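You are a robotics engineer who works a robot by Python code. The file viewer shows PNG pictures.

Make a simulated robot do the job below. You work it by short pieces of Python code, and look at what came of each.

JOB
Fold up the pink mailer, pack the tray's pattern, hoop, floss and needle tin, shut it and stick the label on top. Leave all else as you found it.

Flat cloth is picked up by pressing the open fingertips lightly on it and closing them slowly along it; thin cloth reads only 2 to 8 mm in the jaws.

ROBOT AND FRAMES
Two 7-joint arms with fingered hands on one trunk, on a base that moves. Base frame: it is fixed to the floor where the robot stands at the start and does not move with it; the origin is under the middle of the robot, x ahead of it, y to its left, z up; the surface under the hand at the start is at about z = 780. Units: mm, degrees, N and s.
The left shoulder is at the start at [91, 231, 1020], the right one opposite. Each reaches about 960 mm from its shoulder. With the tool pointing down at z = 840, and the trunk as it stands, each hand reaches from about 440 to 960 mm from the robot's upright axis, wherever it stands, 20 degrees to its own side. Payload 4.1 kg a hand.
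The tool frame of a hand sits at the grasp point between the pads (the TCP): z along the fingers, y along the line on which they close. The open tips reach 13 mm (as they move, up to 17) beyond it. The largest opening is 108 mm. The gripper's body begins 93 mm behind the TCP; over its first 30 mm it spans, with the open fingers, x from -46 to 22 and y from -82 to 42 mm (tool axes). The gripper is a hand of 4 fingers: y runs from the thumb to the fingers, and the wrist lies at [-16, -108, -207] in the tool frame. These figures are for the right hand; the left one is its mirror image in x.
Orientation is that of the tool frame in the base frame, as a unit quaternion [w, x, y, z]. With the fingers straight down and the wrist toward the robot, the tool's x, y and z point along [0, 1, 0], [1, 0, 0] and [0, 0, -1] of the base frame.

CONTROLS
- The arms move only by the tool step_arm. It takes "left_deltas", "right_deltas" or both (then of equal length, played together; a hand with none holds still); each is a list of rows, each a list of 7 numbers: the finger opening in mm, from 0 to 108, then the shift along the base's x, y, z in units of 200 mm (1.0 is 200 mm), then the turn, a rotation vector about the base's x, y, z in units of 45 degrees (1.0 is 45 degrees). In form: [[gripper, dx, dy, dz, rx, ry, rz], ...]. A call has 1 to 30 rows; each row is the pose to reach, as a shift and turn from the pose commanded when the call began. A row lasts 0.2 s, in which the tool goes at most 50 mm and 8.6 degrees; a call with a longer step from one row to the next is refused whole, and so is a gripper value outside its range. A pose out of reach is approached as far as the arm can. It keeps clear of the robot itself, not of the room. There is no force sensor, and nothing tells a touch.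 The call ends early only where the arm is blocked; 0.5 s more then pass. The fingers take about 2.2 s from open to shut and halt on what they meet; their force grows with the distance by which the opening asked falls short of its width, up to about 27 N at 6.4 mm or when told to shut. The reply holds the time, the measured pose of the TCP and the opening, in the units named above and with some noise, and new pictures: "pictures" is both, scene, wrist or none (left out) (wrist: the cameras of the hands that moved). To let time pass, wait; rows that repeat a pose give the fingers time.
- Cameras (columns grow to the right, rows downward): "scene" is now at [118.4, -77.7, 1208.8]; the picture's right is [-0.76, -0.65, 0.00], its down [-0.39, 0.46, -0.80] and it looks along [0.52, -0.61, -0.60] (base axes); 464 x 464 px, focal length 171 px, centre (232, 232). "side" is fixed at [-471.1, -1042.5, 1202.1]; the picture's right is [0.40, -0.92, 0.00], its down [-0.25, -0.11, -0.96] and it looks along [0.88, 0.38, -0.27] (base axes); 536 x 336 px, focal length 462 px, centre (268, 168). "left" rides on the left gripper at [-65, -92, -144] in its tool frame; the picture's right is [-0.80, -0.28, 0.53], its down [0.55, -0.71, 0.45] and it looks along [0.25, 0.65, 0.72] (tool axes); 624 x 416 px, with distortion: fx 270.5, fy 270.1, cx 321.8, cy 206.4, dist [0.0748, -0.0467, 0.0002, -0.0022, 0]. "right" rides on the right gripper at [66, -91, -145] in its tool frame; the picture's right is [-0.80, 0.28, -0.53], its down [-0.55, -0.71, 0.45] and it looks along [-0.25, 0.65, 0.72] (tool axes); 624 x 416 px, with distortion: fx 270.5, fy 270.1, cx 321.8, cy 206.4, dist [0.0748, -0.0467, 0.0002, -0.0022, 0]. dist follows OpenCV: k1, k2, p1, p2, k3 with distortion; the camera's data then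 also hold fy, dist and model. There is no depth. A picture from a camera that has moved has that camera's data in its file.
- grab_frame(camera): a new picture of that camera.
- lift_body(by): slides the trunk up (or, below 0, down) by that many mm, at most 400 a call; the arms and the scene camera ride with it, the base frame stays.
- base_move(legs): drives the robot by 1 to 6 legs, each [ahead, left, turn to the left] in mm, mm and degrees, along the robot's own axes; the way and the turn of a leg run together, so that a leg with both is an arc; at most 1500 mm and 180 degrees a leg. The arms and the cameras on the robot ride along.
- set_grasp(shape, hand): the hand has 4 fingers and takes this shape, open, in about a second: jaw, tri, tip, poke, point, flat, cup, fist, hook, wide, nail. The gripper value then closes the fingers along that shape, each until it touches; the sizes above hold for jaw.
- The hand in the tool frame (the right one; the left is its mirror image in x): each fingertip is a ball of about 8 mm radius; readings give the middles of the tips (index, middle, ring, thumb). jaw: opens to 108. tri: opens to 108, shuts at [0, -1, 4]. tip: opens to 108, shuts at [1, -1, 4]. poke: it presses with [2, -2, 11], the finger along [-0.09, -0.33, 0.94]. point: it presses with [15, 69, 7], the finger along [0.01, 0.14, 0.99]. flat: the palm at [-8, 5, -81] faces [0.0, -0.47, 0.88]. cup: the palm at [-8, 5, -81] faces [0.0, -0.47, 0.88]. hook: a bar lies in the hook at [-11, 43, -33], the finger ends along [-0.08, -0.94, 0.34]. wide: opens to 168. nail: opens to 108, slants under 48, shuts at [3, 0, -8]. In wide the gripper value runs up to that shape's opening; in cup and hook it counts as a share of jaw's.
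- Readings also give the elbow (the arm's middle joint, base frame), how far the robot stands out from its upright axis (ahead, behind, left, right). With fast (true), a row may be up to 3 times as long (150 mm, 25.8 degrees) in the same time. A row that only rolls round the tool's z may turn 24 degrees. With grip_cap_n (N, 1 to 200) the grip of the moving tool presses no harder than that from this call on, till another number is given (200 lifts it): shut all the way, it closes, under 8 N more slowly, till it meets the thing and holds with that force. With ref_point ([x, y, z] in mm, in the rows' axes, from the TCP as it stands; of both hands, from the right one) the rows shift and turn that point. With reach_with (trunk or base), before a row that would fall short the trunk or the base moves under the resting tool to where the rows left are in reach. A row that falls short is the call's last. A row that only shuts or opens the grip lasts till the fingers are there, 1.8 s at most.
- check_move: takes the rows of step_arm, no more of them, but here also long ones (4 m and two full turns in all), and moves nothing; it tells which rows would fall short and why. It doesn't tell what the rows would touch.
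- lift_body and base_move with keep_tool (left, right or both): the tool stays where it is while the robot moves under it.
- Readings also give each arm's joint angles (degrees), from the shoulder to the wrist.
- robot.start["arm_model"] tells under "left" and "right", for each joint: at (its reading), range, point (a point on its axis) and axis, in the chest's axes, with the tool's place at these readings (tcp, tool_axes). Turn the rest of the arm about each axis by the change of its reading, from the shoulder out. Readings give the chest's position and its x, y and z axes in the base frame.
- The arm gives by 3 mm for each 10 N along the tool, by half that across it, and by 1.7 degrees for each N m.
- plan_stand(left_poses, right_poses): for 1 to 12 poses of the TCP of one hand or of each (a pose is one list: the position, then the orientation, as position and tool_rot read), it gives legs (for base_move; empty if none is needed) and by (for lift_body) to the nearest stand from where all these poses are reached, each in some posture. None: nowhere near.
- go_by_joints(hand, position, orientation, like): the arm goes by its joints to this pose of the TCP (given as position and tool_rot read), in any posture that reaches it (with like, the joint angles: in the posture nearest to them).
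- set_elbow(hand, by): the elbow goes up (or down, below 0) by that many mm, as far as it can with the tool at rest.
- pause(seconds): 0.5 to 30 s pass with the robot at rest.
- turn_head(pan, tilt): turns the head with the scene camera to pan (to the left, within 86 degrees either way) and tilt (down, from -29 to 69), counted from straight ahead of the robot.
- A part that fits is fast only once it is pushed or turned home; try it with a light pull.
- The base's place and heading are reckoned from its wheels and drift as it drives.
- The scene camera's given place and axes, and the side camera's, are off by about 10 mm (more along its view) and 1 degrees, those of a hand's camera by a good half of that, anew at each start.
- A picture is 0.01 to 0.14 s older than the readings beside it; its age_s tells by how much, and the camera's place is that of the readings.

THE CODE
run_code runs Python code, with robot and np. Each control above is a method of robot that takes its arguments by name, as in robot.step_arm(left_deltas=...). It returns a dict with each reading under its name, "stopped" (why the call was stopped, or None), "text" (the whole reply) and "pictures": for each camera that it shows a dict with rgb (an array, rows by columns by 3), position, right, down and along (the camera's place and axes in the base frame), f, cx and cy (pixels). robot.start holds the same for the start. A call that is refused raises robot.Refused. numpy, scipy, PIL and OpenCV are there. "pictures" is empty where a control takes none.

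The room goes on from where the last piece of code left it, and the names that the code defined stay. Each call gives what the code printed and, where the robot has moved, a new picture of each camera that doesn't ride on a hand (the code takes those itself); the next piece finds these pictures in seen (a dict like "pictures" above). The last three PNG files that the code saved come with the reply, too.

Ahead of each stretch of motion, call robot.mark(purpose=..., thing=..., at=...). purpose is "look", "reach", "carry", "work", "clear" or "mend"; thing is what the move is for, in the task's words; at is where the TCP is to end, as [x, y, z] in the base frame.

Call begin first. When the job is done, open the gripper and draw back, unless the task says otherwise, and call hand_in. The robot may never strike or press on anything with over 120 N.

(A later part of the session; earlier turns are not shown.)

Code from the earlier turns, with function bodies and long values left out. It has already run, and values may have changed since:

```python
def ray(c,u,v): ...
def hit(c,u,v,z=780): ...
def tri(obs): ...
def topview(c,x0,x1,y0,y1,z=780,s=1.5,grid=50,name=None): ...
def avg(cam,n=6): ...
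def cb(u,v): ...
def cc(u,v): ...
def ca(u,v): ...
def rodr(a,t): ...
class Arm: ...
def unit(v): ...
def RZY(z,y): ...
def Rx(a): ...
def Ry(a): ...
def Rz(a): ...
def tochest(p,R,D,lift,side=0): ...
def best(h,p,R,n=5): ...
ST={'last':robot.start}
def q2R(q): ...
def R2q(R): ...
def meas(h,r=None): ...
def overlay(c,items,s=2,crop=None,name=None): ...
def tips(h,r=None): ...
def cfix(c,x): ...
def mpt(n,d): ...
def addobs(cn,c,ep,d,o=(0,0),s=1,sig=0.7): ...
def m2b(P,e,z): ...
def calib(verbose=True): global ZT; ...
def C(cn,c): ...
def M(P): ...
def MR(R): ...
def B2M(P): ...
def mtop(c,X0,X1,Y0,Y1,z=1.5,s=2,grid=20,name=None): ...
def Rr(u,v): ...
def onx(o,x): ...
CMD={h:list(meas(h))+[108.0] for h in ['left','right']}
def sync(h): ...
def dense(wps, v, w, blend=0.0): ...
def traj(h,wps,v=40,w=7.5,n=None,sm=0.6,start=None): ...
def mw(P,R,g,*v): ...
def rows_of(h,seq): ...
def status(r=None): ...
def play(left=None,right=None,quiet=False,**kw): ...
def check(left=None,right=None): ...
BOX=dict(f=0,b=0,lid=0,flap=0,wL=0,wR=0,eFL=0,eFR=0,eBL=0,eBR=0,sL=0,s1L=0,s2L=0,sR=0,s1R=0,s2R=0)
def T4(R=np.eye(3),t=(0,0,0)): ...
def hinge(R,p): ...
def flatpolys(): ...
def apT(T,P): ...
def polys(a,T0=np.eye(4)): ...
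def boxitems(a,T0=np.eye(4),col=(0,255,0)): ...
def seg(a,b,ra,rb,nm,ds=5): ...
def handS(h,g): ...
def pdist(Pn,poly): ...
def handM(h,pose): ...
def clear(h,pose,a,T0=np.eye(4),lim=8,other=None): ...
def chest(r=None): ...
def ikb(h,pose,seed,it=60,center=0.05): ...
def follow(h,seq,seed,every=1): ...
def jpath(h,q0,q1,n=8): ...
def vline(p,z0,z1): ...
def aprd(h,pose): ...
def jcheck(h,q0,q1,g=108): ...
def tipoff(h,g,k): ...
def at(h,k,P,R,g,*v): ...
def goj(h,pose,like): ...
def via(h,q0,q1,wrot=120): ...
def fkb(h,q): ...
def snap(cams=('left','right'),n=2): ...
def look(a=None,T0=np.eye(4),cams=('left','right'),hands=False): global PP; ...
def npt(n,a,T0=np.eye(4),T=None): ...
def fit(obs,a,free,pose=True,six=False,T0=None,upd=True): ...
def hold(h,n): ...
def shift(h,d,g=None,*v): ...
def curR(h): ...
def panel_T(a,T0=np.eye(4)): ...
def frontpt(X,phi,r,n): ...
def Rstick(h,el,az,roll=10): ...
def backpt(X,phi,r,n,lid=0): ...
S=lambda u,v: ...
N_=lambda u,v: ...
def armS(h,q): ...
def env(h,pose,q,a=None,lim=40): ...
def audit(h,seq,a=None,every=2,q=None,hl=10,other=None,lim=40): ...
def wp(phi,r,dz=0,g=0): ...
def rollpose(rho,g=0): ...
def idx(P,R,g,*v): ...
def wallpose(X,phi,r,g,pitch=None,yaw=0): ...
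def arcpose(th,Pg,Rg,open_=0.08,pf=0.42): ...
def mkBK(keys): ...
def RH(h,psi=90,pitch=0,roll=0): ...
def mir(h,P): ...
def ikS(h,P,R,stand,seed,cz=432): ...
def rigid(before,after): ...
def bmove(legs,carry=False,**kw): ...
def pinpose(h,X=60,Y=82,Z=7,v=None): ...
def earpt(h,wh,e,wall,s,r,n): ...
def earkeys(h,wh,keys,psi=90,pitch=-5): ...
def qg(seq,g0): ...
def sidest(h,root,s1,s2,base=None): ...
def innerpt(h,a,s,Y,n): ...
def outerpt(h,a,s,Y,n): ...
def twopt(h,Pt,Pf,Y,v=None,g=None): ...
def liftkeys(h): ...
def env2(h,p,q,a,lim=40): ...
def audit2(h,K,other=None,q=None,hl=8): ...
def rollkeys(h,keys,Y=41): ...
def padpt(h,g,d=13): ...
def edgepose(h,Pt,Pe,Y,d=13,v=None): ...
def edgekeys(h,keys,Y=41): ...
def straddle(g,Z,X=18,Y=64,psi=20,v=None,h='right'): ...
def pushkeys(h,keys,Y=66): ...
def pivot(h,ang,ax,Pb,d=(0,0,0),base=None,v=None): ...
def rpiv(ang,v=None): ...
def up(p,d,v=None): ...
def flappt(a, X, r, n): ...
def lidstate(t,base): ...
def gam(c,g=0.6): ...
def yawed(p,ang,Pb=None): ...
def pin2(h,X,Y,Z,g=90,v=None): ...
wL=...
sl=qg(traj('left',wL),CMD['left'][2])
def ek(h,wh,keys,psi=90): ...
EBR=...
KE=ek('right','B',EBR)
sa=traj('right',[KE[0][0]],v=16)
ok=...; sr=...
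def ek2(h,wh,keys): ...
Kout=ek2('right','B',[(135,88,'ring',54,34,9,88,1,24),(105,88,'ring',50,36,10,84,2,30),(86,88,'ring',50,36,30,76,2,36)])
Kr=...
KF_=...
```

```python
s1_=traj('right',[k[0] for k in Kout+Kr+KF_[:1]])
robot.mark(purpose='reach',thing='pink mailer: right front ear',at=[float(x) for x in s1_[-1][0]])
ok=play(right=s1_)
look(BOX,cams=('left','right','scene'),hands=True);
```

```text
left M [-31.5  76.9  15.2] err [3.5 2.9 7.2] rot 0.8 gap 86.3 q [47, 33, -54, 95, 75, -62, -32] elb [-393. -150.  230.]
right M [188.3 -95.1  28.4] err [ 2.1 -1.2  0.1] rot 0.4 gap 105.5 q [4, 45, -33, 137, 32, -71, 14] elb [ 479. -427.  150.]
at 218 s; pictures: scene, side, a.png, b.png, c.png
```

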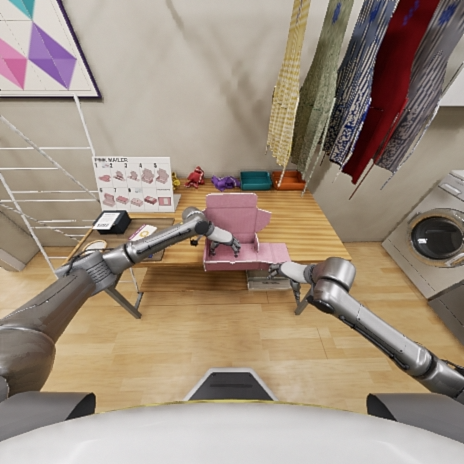

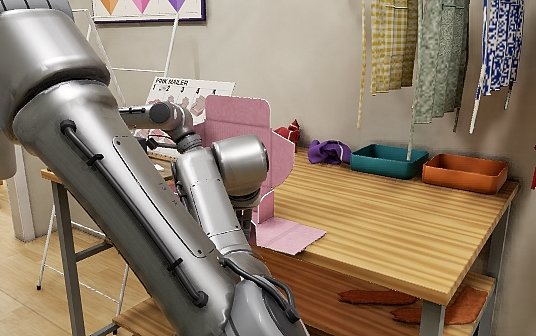

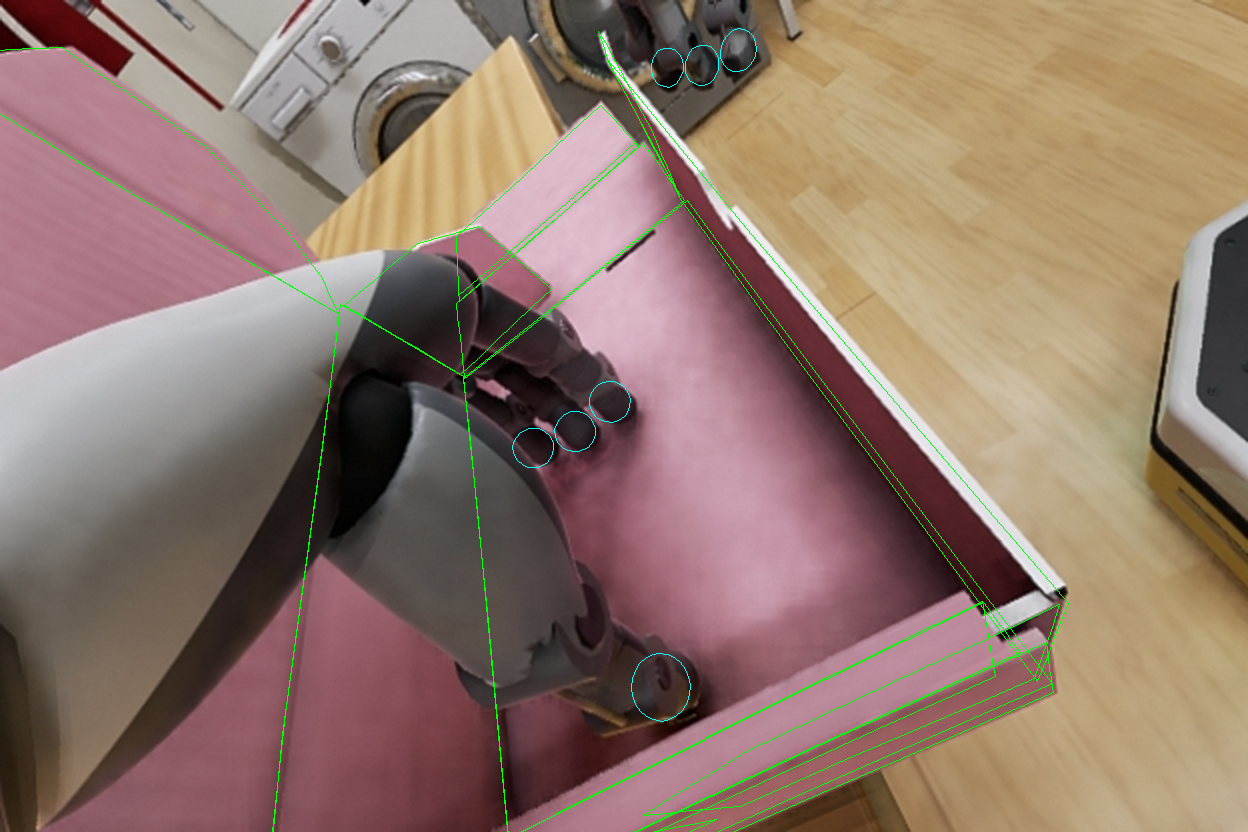

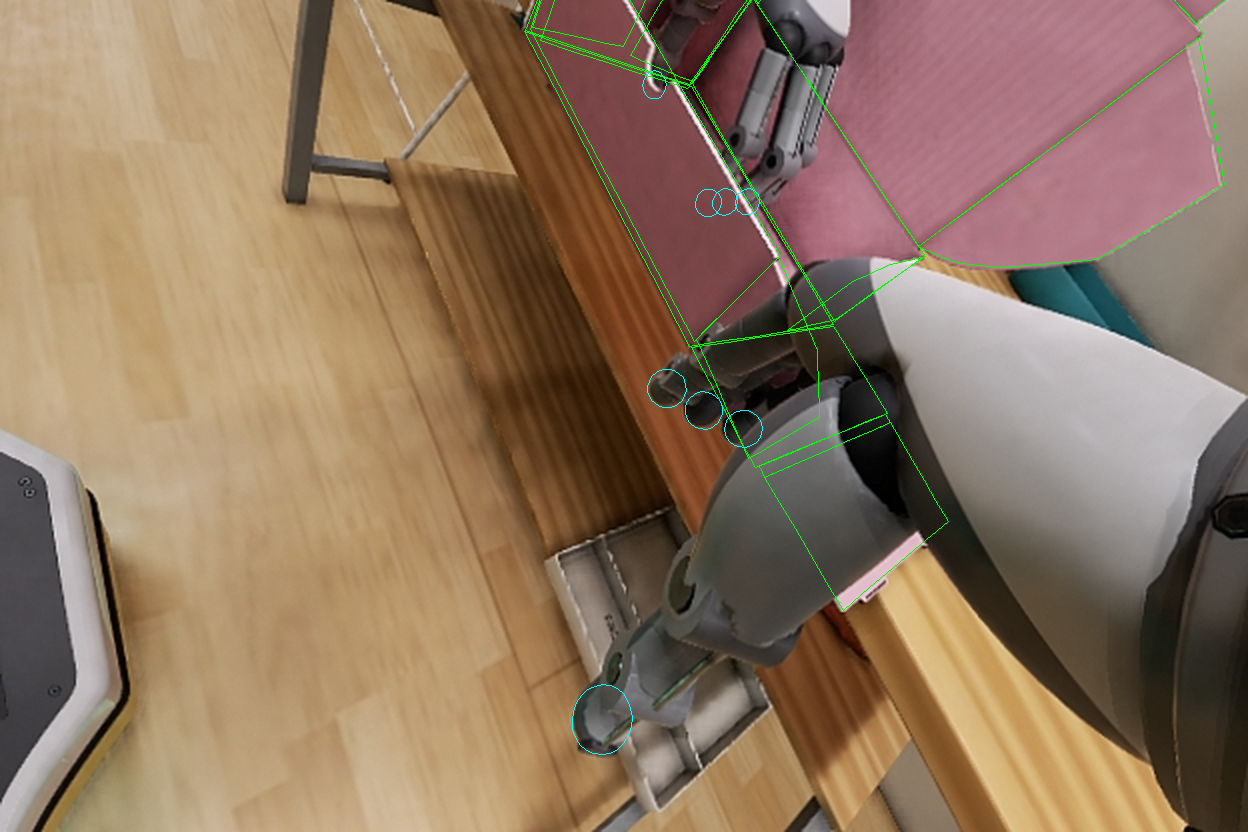

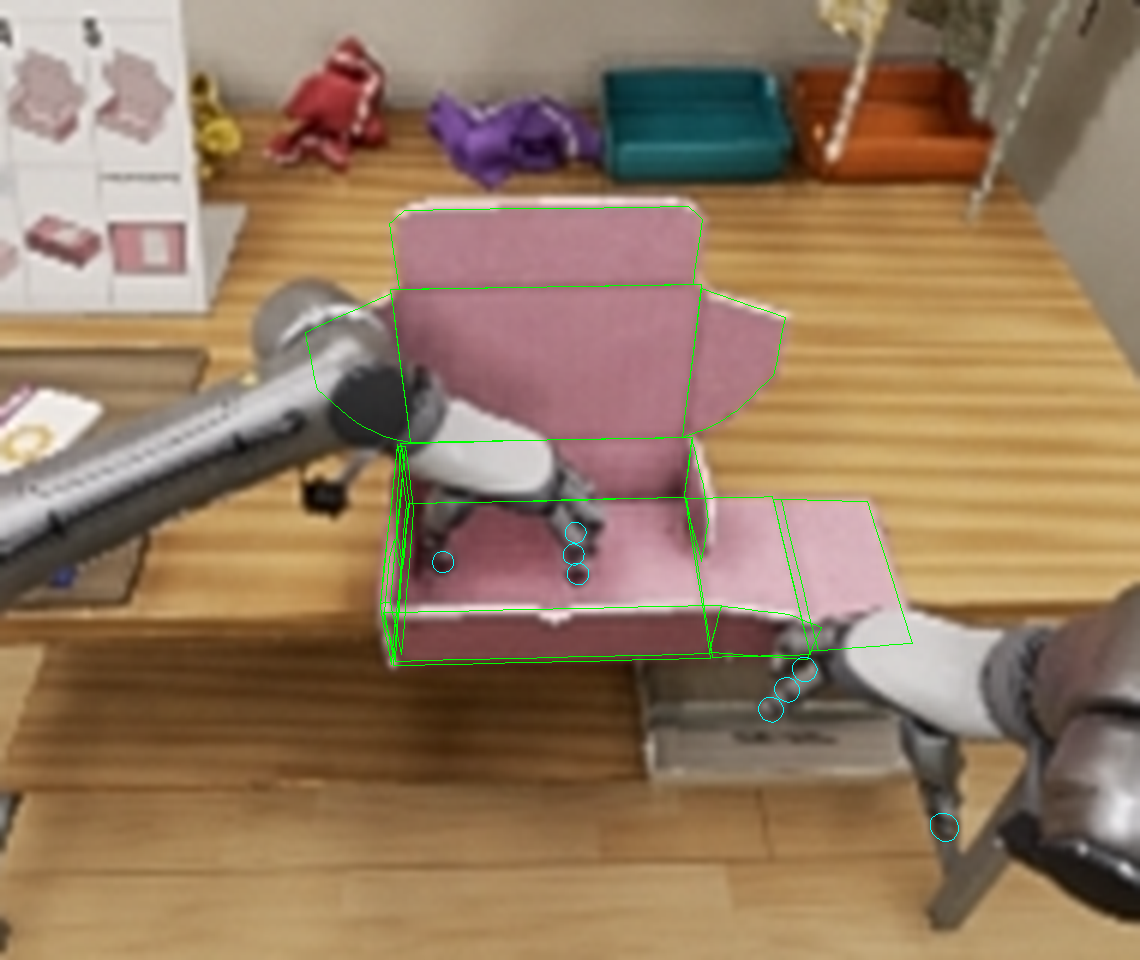

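```python
s2_=traj('right',[k[0] for k in KF_[1:]])
robot.mark(purpose='work',thing='pink mailer: right front ear',at=[float(x) for x in s2_[-1][0]])
ok=play(right=s2_)
look(KF_[-1][1],cams=('left','right','scene'),hands=True); print(B2M(np.array(tips('right'))).round(1))
```

```text
left M [-31.7  77.   15.2] err [3.3 3.  7.2] rot 0.8 gap 86.4 q [47, 33, -54, 95, 75, -62, -32] elb [-393. -150.  230.]
right M [113.3 -15.3  38.9] err [ 1.2 -0.9  1.5] rot 0.4 gap 103.5 q [19, 34, -39, 126, 31, -77, 17] elb [ 412. -324.  132.]
[[ 65.8  26.2  36.5]
 [ 80.9  39.3  34.7]
 [ 94.7  49.7  38.8]
 [157.5 -57.9  37.5]]
at 221 s; pictures: scene, side, a.png, b.png, c.png
```

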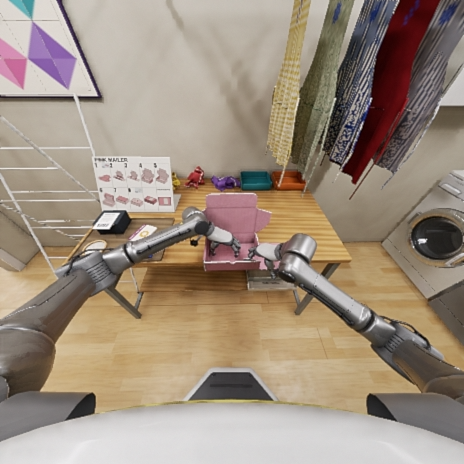

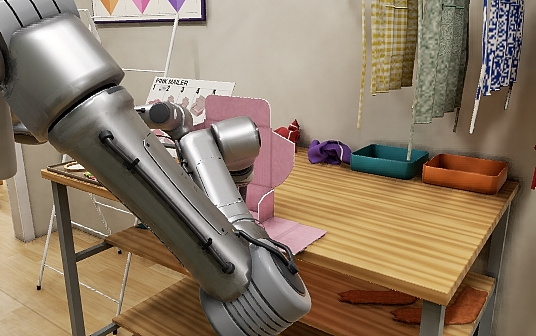

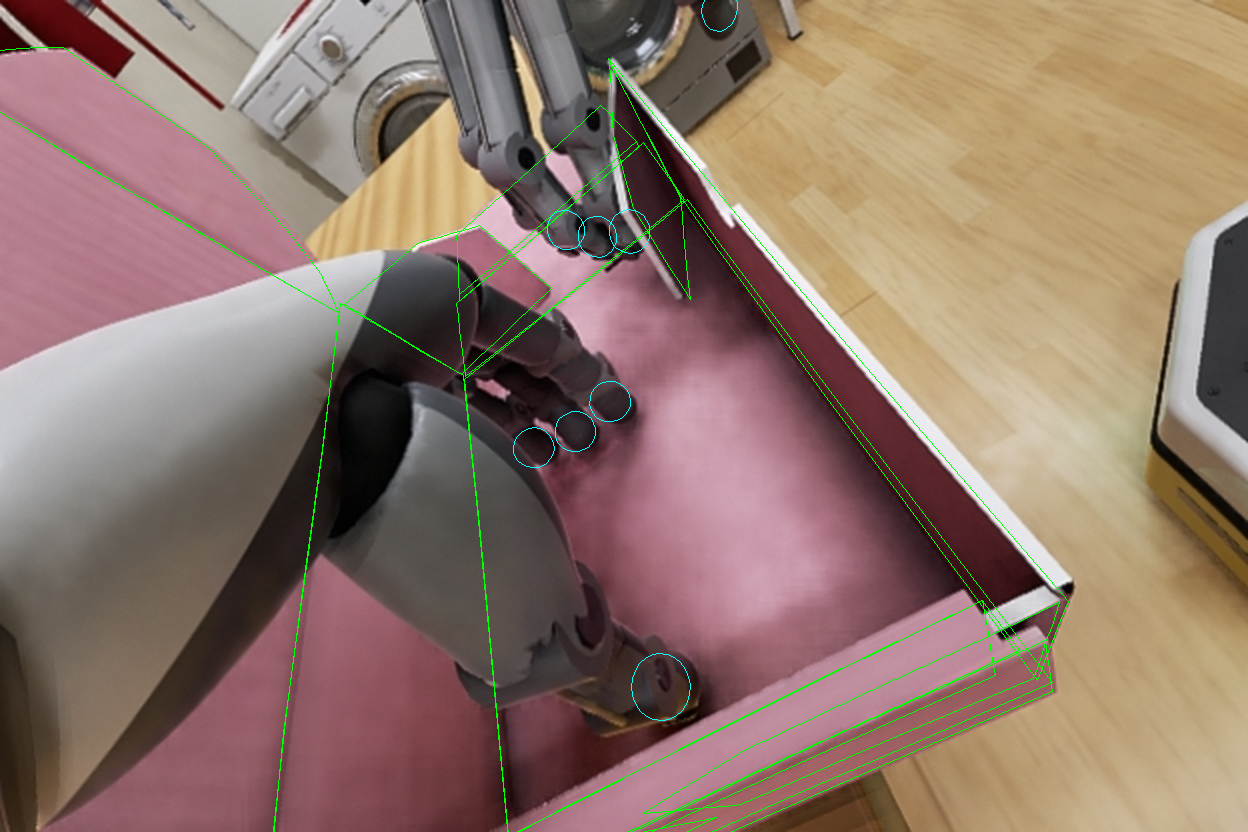

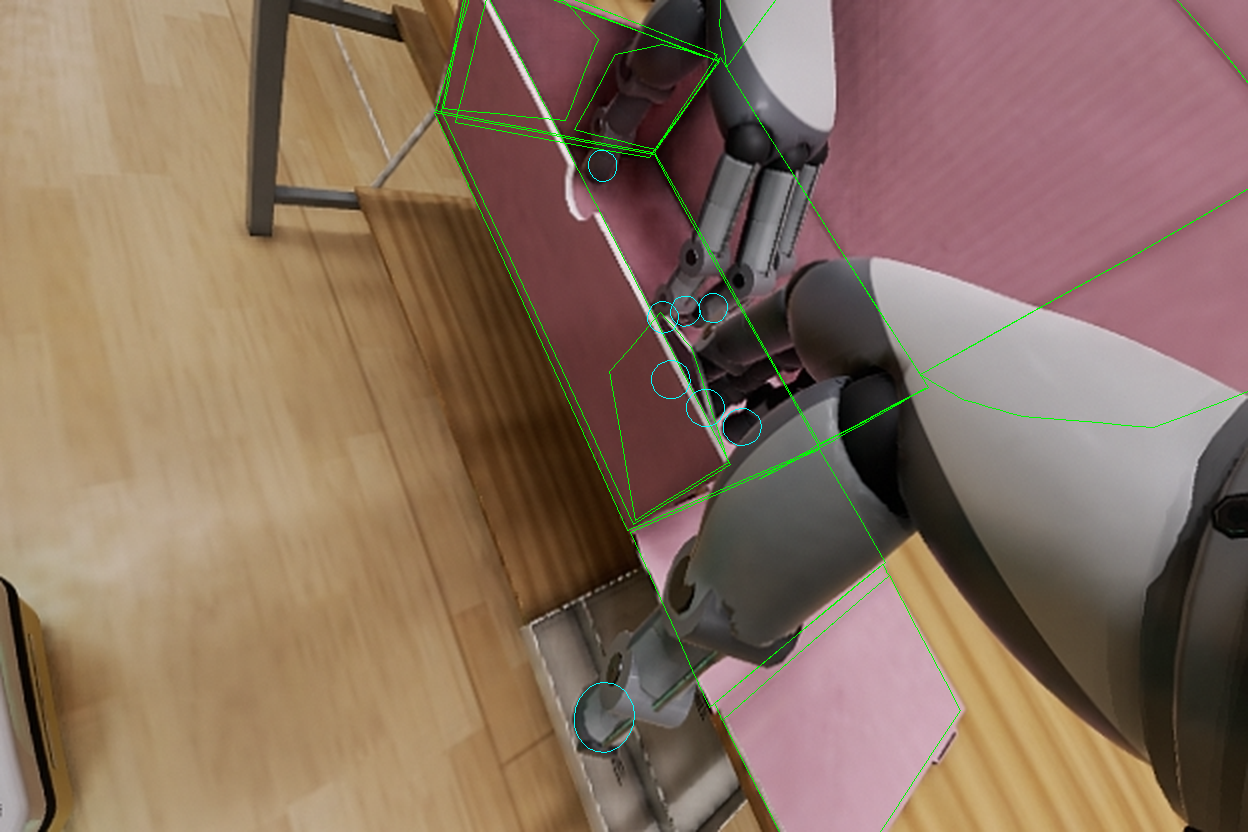

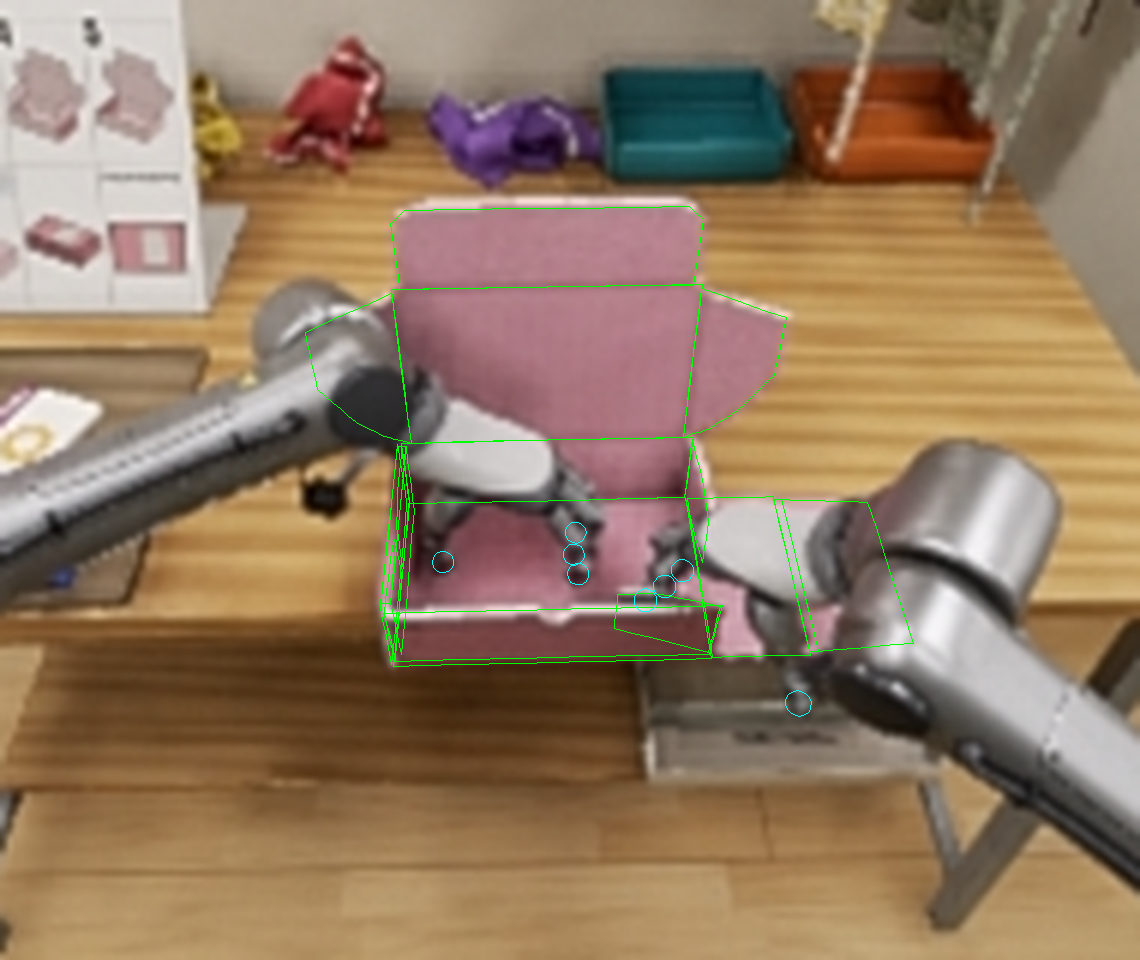

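```python
BOX.update(eFR=88,eBR=85,f=85)
Ko=ek2('right','F',[(138,85,'index',47,30,11,40,0,22),(110,85,'index',43,30,11,41,1,26),(84,85,'index',40,32,18,44,3,32)])
def lk(h,keys):
    K=[]
    for root,s1,s2,s,Y,n,psi,pit,g,v in keys:
        a=sidest(h,root,s1,s2); K.append((at(h,'ring',innerpt(h,a,s,Y,n),RH(h,psi,pit),g,v),a))
    return K
Kin=[(at('right','ring',[205,20,38],RH('right',56,16),104,36),BOX),(at('right','ring',[240,-14,18],RH('right',68,31),100,30),BOX),(at('right','ring',[246,-12,-30],RH('right',76,40),96,26),BOX)]
KL=lk('right',[(0,0,0,53,12,36,78,43,96,18),(0,0,0,53,31,32,78,43,96,14),(8,1,1,53,33,19,78,43,96,16),(20,3,3,54,38,11,79,43,92,20),(38,5,5,56,52,8.5,82,43,84,24),(56,6,6,57,70,8,85,43,76,24),(74,8,8,57,88,8,88,43,68,22),(88,10,10,57,98,8,90,43,63,16)])
q=audit2('right',Ko+Kin+KL,other=CMD['left'],hl=12)
s1_=qg(traj('right',[k[0] for k in Ko+Kin+KL[:2]]),108); print(len(s1_))
for s in s1_[4:]: print(B2M(s[0]).round(),round(s[2]),{str(k):v for k,v in clear('right',s,BOX,lim=12).items() if not k.startswith('table')},env2('right',s,q,None))
```

```text
[130.  -1.  39.] 108 [21, 38, -39, 124, 34, -73, 18]  {} {'eFR/index': 1.6, 'eBR/ring': 7.0}
[154.   4.  38.] 108 [21, 42, -39, 123, 38, -68, 16]  {} {'eFR/index': 3.0}
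[183.  -0.  37.] 108 [19, 48, -37, 124, 43, -61, 11]  {} {'eFR/index': 10.0}
[237. -36.  22.] 104 [10, 63, -35, 123, 69, -34, -18]  {} {}
[276. -59. -11.] 100 [1, 54, -15, 105, 114, -51, -74]  {} {}
[281. -50. -65.] 96 [6, 40, -8, 82, 119, -74, -92]  {} {}
[279. -24. -74.] 96 [12, 35, -5, 71, 117, -83, -96]  {} {'s2R/ring': 5.2}
[279.  -5. -70.] 96 [15, 33, -3, 68, 114, -85, -95]  {'table/wrist': 31, 'tbl/ring': 8} {'s2R/middle': 2.0, 's2R/ring': 1.9}
[280.  -3. -36.] 96 [13, 35, -1, 75, 114, -84, -89]  {'table/wrist': 36, 'tbl/ring': 6} {'s2R/index': 8.7, 's2R/middle': -3.6, 's2R/ring': -3.7}
[274.   2.   4.] 92 [13, 36, 0, 81, 115, -83, -83]  {} {'s2R/index': 1.7, 's2R/middle': -4.8, 's2R/ring': -5.5}
[252.  19.  51.] 84 [17, 37, -1, 85, 115, -83, -77]  {} {'s2R/index': -2.6, 's2R/middle': -2.4, 's2R/ring': -2.0}
[218.  39.  84.] 76 [21, 36, -3, 86, 115, -83, -73]  {} {'s2R/index': -3.9, 's2R/middle': -3.2, 's2R/ring': 0.0}
[174.  59. 105.] 68 [27, 34, -7, 86, 114, -82, -70]  {} {'s2R/index': -3.7, 's2R/middle': -3.6, 's2R/ring': 0.0}
[137.  70. 109.] 63 [30, 31, -10, 85, 112, -81, -69]  {} {'s2R/index': -3.4, 's2R/middle': -3.6, 's2R/ring': -0.0}
14
[218. -23.  27.] 108 {} {}
[238. -36.  19.] 104 {} {}
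[254. -46.   7.] 104 {} {}
[268. -54.  -7.] 104 {} {}
[277. -56. -27.] 96 {'s2R/ring': 11.7} {}
[280. -51. -51.] 96 {} {}
[280. -41. -67.] 96 {'s2R/ring': 8.2} {}
[279. -26. -72.] 96 {'s2R/ring': 3.6} {}
[279. -13. -71.] 96 {'s2R/middle': 5.5, 's2R/ring': 3.0} {'table/wrist': 38, 'tbl/ring': 15}
[279.  -5. -70.] 96 {'s2R/middle': 2.0, 's2R/ring': 1.9} {'table/wrist': 31, 'tbl/ring': 8}
at 221 s; pictures: none, as the robot has not moved
```

```python
Kin=[(at('right','ring',[205,18,38],RH('right',56,16),104,36),BOX),(at('right','ring',[240,-18,18],RH('right',68,31),100,30),BOX),(at('right','ring',[246,-16,-36],RH('right',76,40),96,26),BOX)]
KL0=lk('right',[(0,0,0,53,10,42,78,43,96,18),(0,0,0,53,30,38,78,43,96,14)])
s1_=qg(traj('right',[k[0] for k in Ko+Kin+KL0]),108)
robot.mark(purpose='reach',thing='pink mailer: right side wall',at=[float(x) for x in s1_[-1][0]])
ok=play(right=s1_)
look(BOX,cams=('left','right','scene'),hands=True); print(B2M(np.array(tips('right'))).round(1))
```

```text
left M [-31.5  77.2  15.1] err [3.5 3.2 7.1] rot 0.9 gap 86.8 q [47, 33, -54, 95, 75, -62, -32] elb [-395. -149.  228.]
right M [278.6  -8.1 -75. ] err [ 0.1 -1.6  0.6] rot 0.1 gap 96.2 q [16, 39, -13, 67, 123, -79, -99] elb [ 453. -348.  150.]
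[[ 234.3   -6.6  -40.9]
 [ 238.5   11.4  -39.6]
 [ 244.2   27.9  -36.8]
 [ 319.1   -9.3 -115.5]]
at 225 s; pictures: scene, side, a.png, b.png, c.png
```

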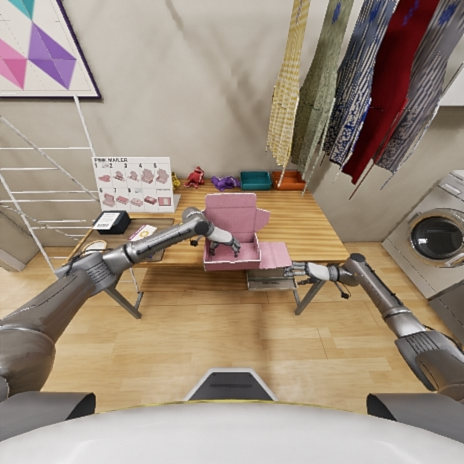

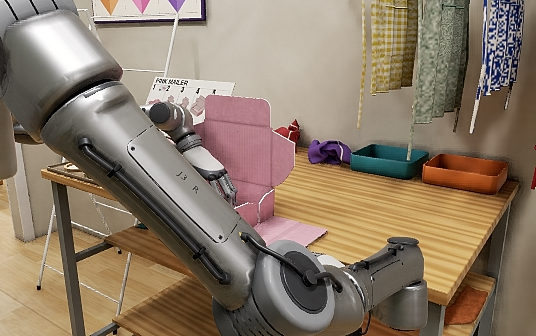

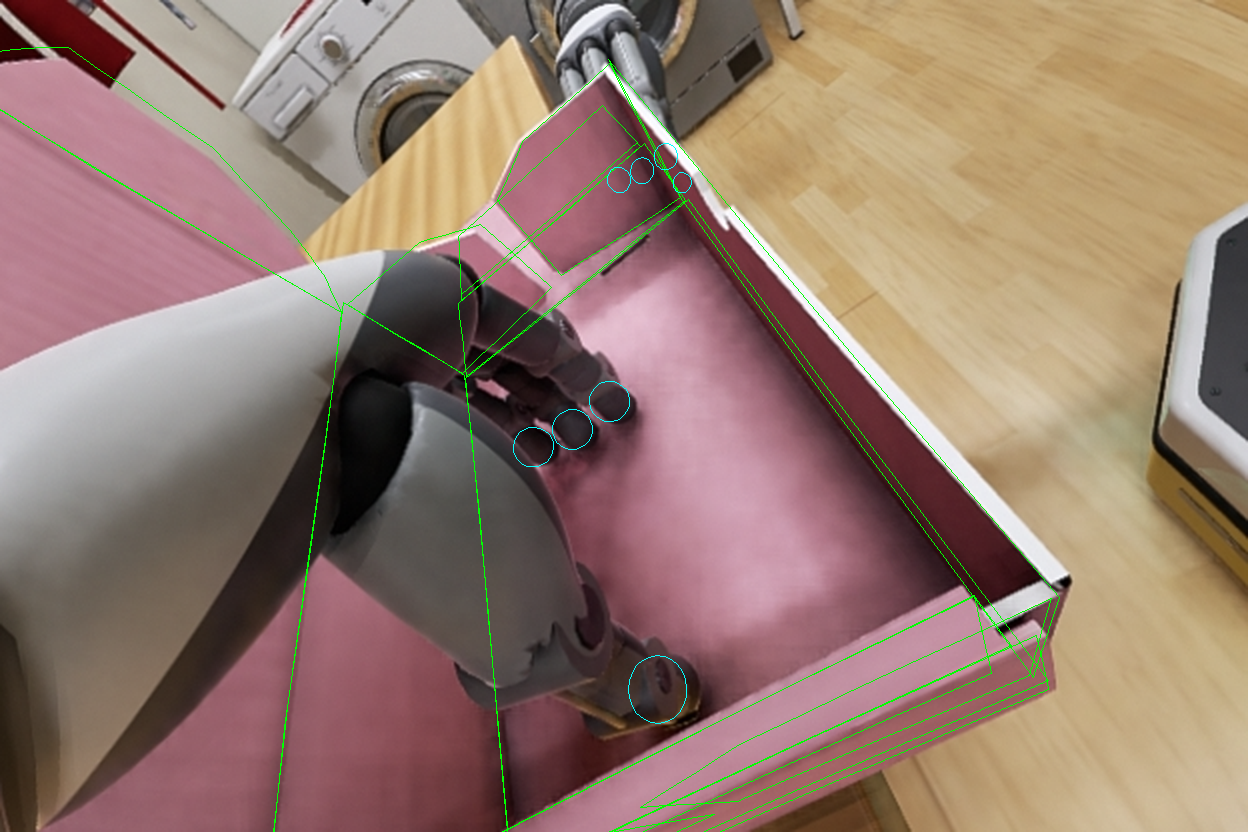

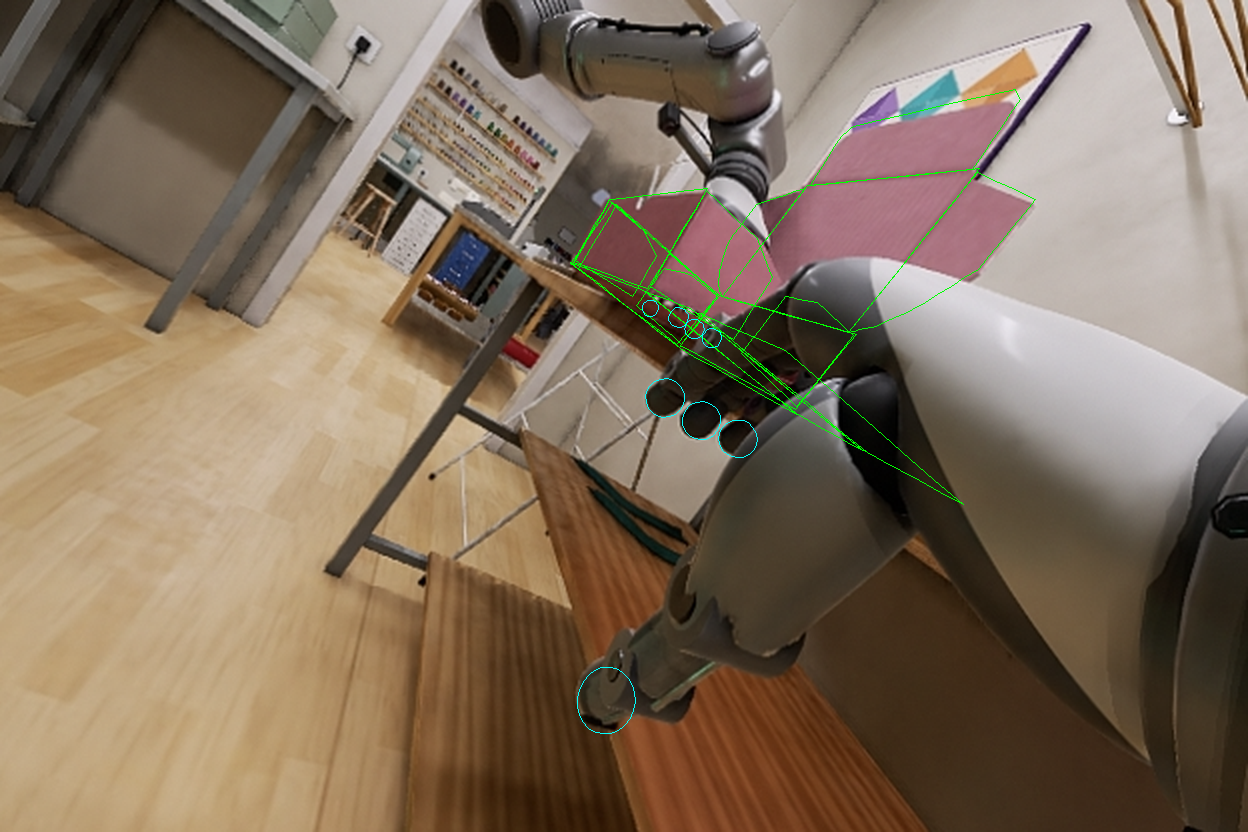

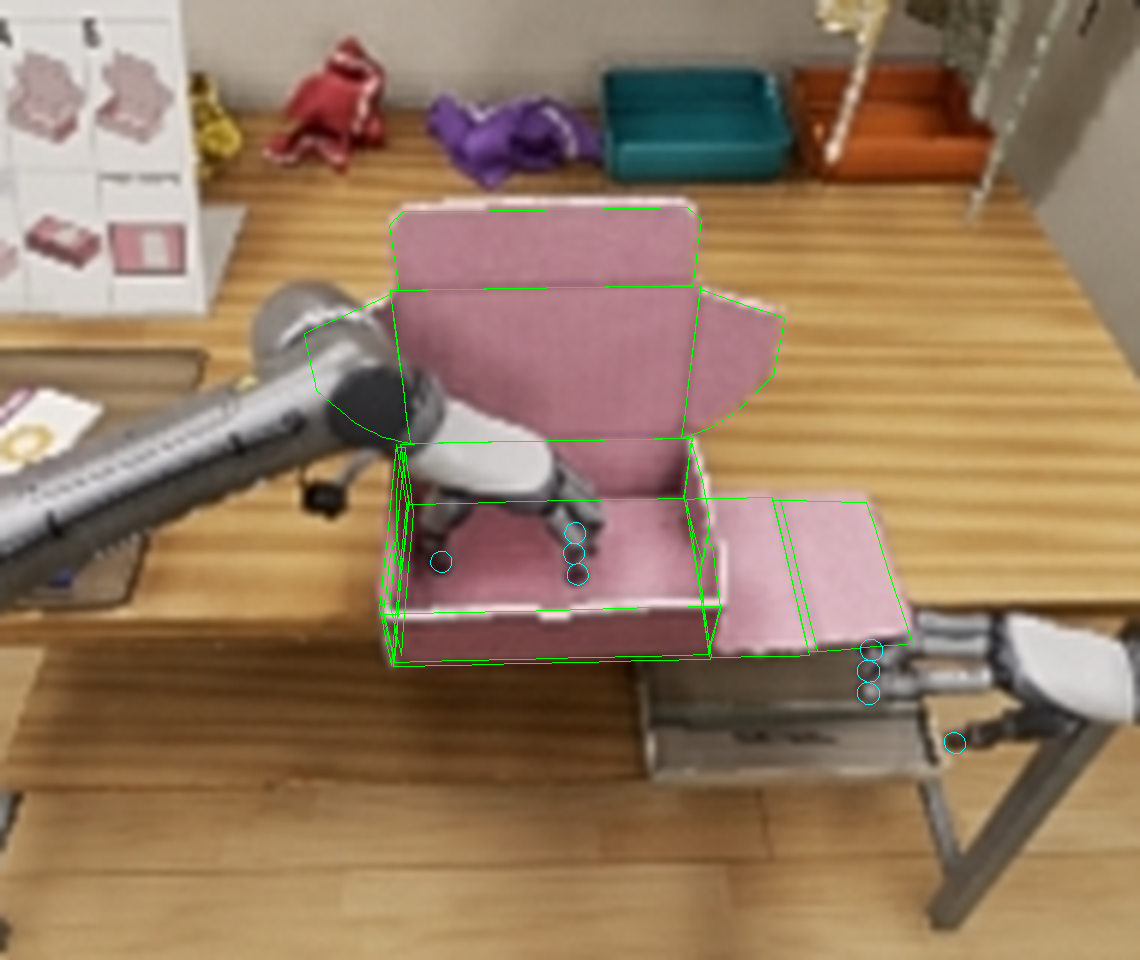

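```python
KL=lk('right',[(7,1,1,53,32,21,78,43,96,16),(19,3,3,54,37,13,79,43,92,18),(38,5,5,55,52,11,82,43,84,22),(56,6,6,56,70,11.5,85,43,76,24),(74,8,8,56,88,11.5,88,43,68,22),(88,10,10,56,98,11.5,90,43,63,16)])
s2_=qg(traj('right',[k[0] for k in KL]),96); print(len(s2_))
q=np.array(ST['last']['right_joint angles'],float)
print([env2('right',s,ikb('right',s,q,20,0.02)[0],None) for s in s2_[:7]])
robot.mark(purpose='work',thing='pink mailer: right side wall',at=[float(x) for x in s2_[-1][0]])
ok=play(right=s2_)
look(KL[-1][1],cams=('left','right','scene'),hands=True); print(B2M(np.array(tips('right'))).round(1))
```

```text
16
[{'table/wrist': 32, 'tbl/ring': 8}, {'table/wrist': 32, 'tbl/ring': 7}, {'table/wrist': 35, 'tbl/ring': 6}, {'tbl/ring': 11}, {}, {}, {}]
left M [-31.6  77.5  15. ] err [3.4 3.5 7. ] rot 0.8 gap 87.6 q [47, 33, -54, 95, 75, -62, -32] elb [-395. -149.  228.]
right M [142.1  67.8 108.5] err [ 1.6 -1.9 -0.6] rot 0.4 gap 64.3 q [32, 40, -21, 85, 124, -73, -74] elb [ 446. -249.  204.]
[[110.   60.1 133.1]
 [111.3  78.9 132.2]
 [112.7  94.7 136.1]
 [169.2  71.4  78.9]]
at 229 s; pictures: scene, side, a.png, b.png, c.png
```

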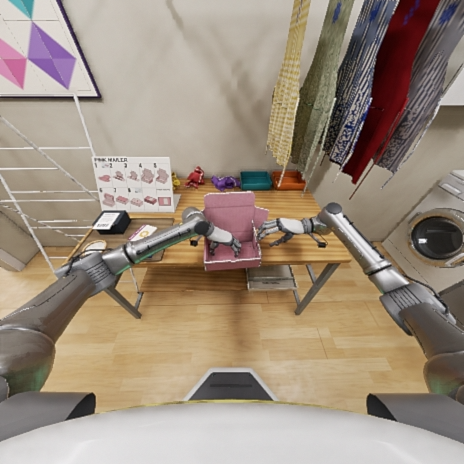

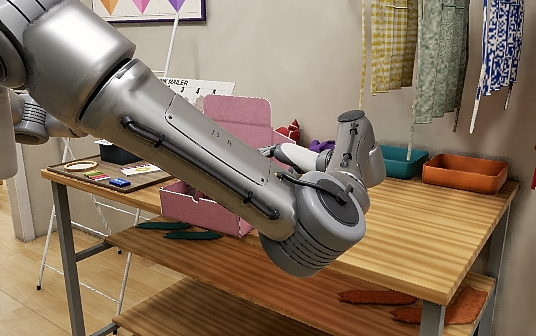

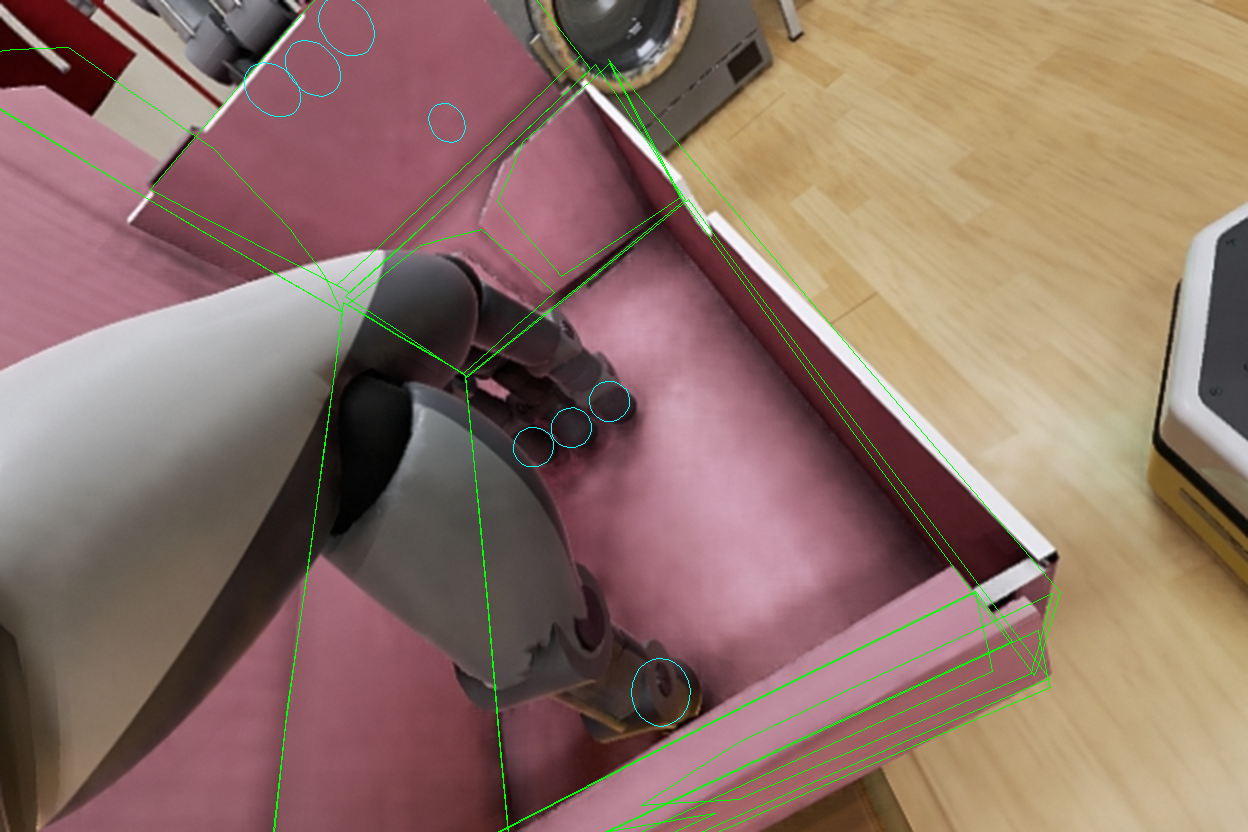

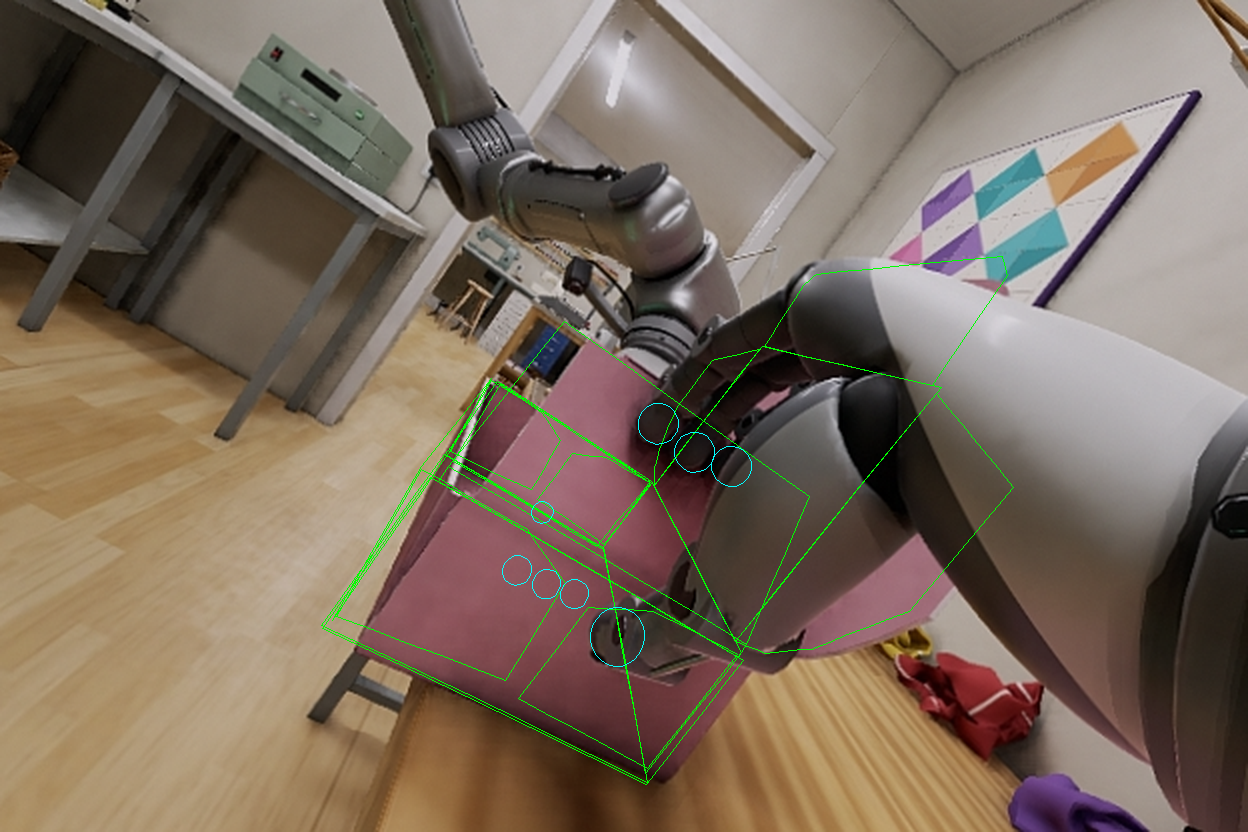

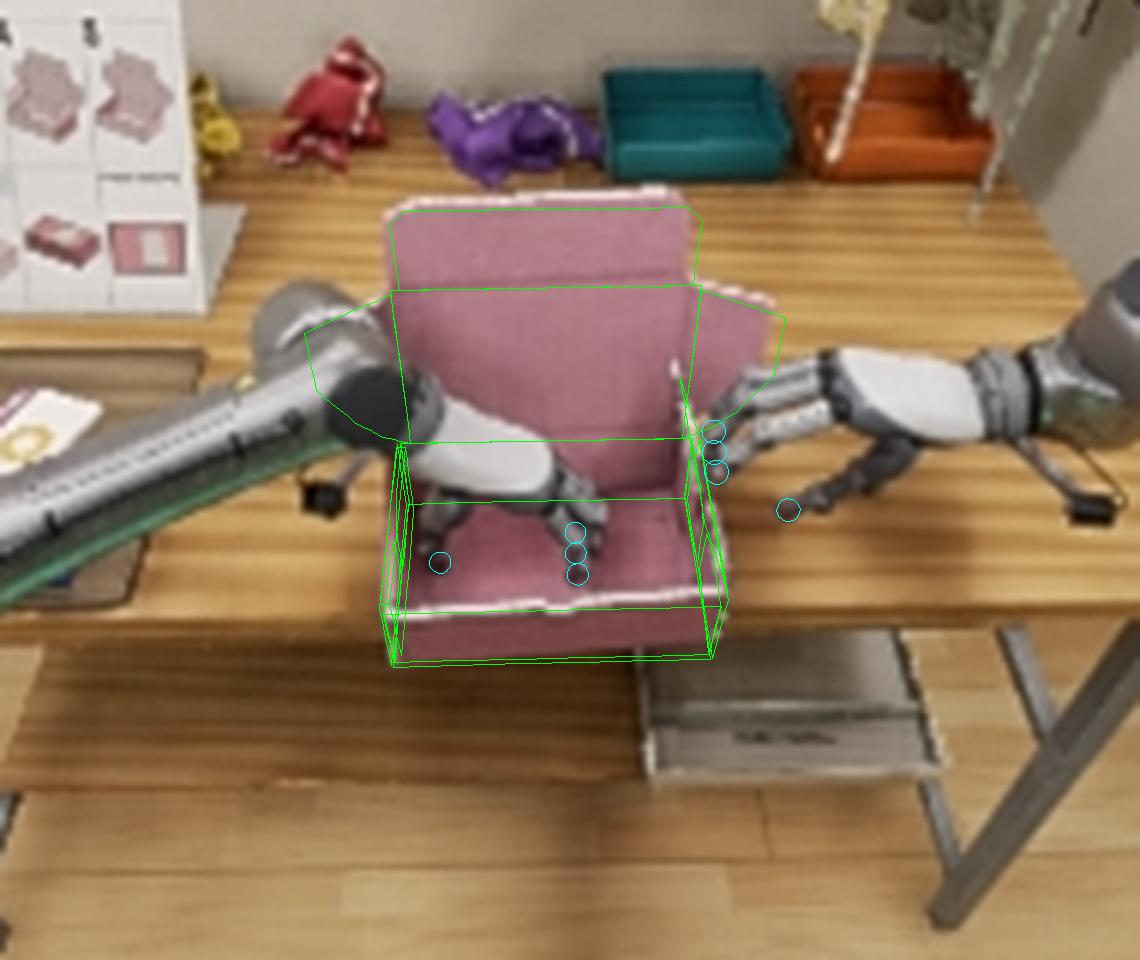

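```python
a=dict(KL[-1][1])
obs=[('right',PP['right'],{'RF-':(358,648),'RB-':(666,783),'RiF-':(589,340),'ReF4-':(450,490),'LeF4':(491,380),'RoF-':(465,497)},(0,0),2),
     ('left',PP['left'],{'LeF4=':(1053,556),'ReF4':(586,85),'RiB':(131,222),'Ln':(710,218),'Rn':(679,182),'ReF2':(479,226)},(0,0),2),
     ('scene',PP['scene'],{'Rw2':(773,300),'Rf0':(691,272),'LF-':(397,667),'RF-':(711,645)},(140,160),6)]
T=fit(obs,a,['f','sR','s2R','lid','eFR'],upd=True); BOX.update(f=a['f'],lid=a['lid'],eFR=90,eBR=90)
look(a,cams=('left','right'),hands=True); status()
print(B2M(np.array(tips('right'))).round(1),B2M(np.array(tips('left'))).round(1))
```

```text
pose [ 364.3 -508.3   -8.4] shift in M [3.2 5.8] dth 3.6 {'f': np.float64(84.4), 'sR': np.float64(86.5), 's2R': np.float64(12.8), 'lid': np.float64(-1.8), 'eFR': np.float64(93.1)} 
 rms 1.12 [(('right', 'RF-'), [-3.3, -0.0])]
left M [-30.3  73.8  15. ] err [3.6 3.3 7. ] rot 0.8 gap 87.6 q [47, 33, -54, 95, 75, -62, -32] elb [-407. -129.  228.]
right M [142.5  53.  108.5] err [ 1.5 -2.  -0.6] rot 0.4 gap 64.3 q [32, 40, -21, 85, 124, -73, -74] elb [ 426. -282.  204.]
[[110.   47.4 133.1]
 [112.5  66.1 132.2]
 [114.9  81.8 136.1]
 [169.8  54.9  78.9]] [[ 21.8  62.5  11.4]
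 [ 22.3  81.6  12.5]
 [ 23.8  98.8  15.7]
 [-80.8  82.9  11.4]]
at 229 s; pictures: a.png, b.png
```

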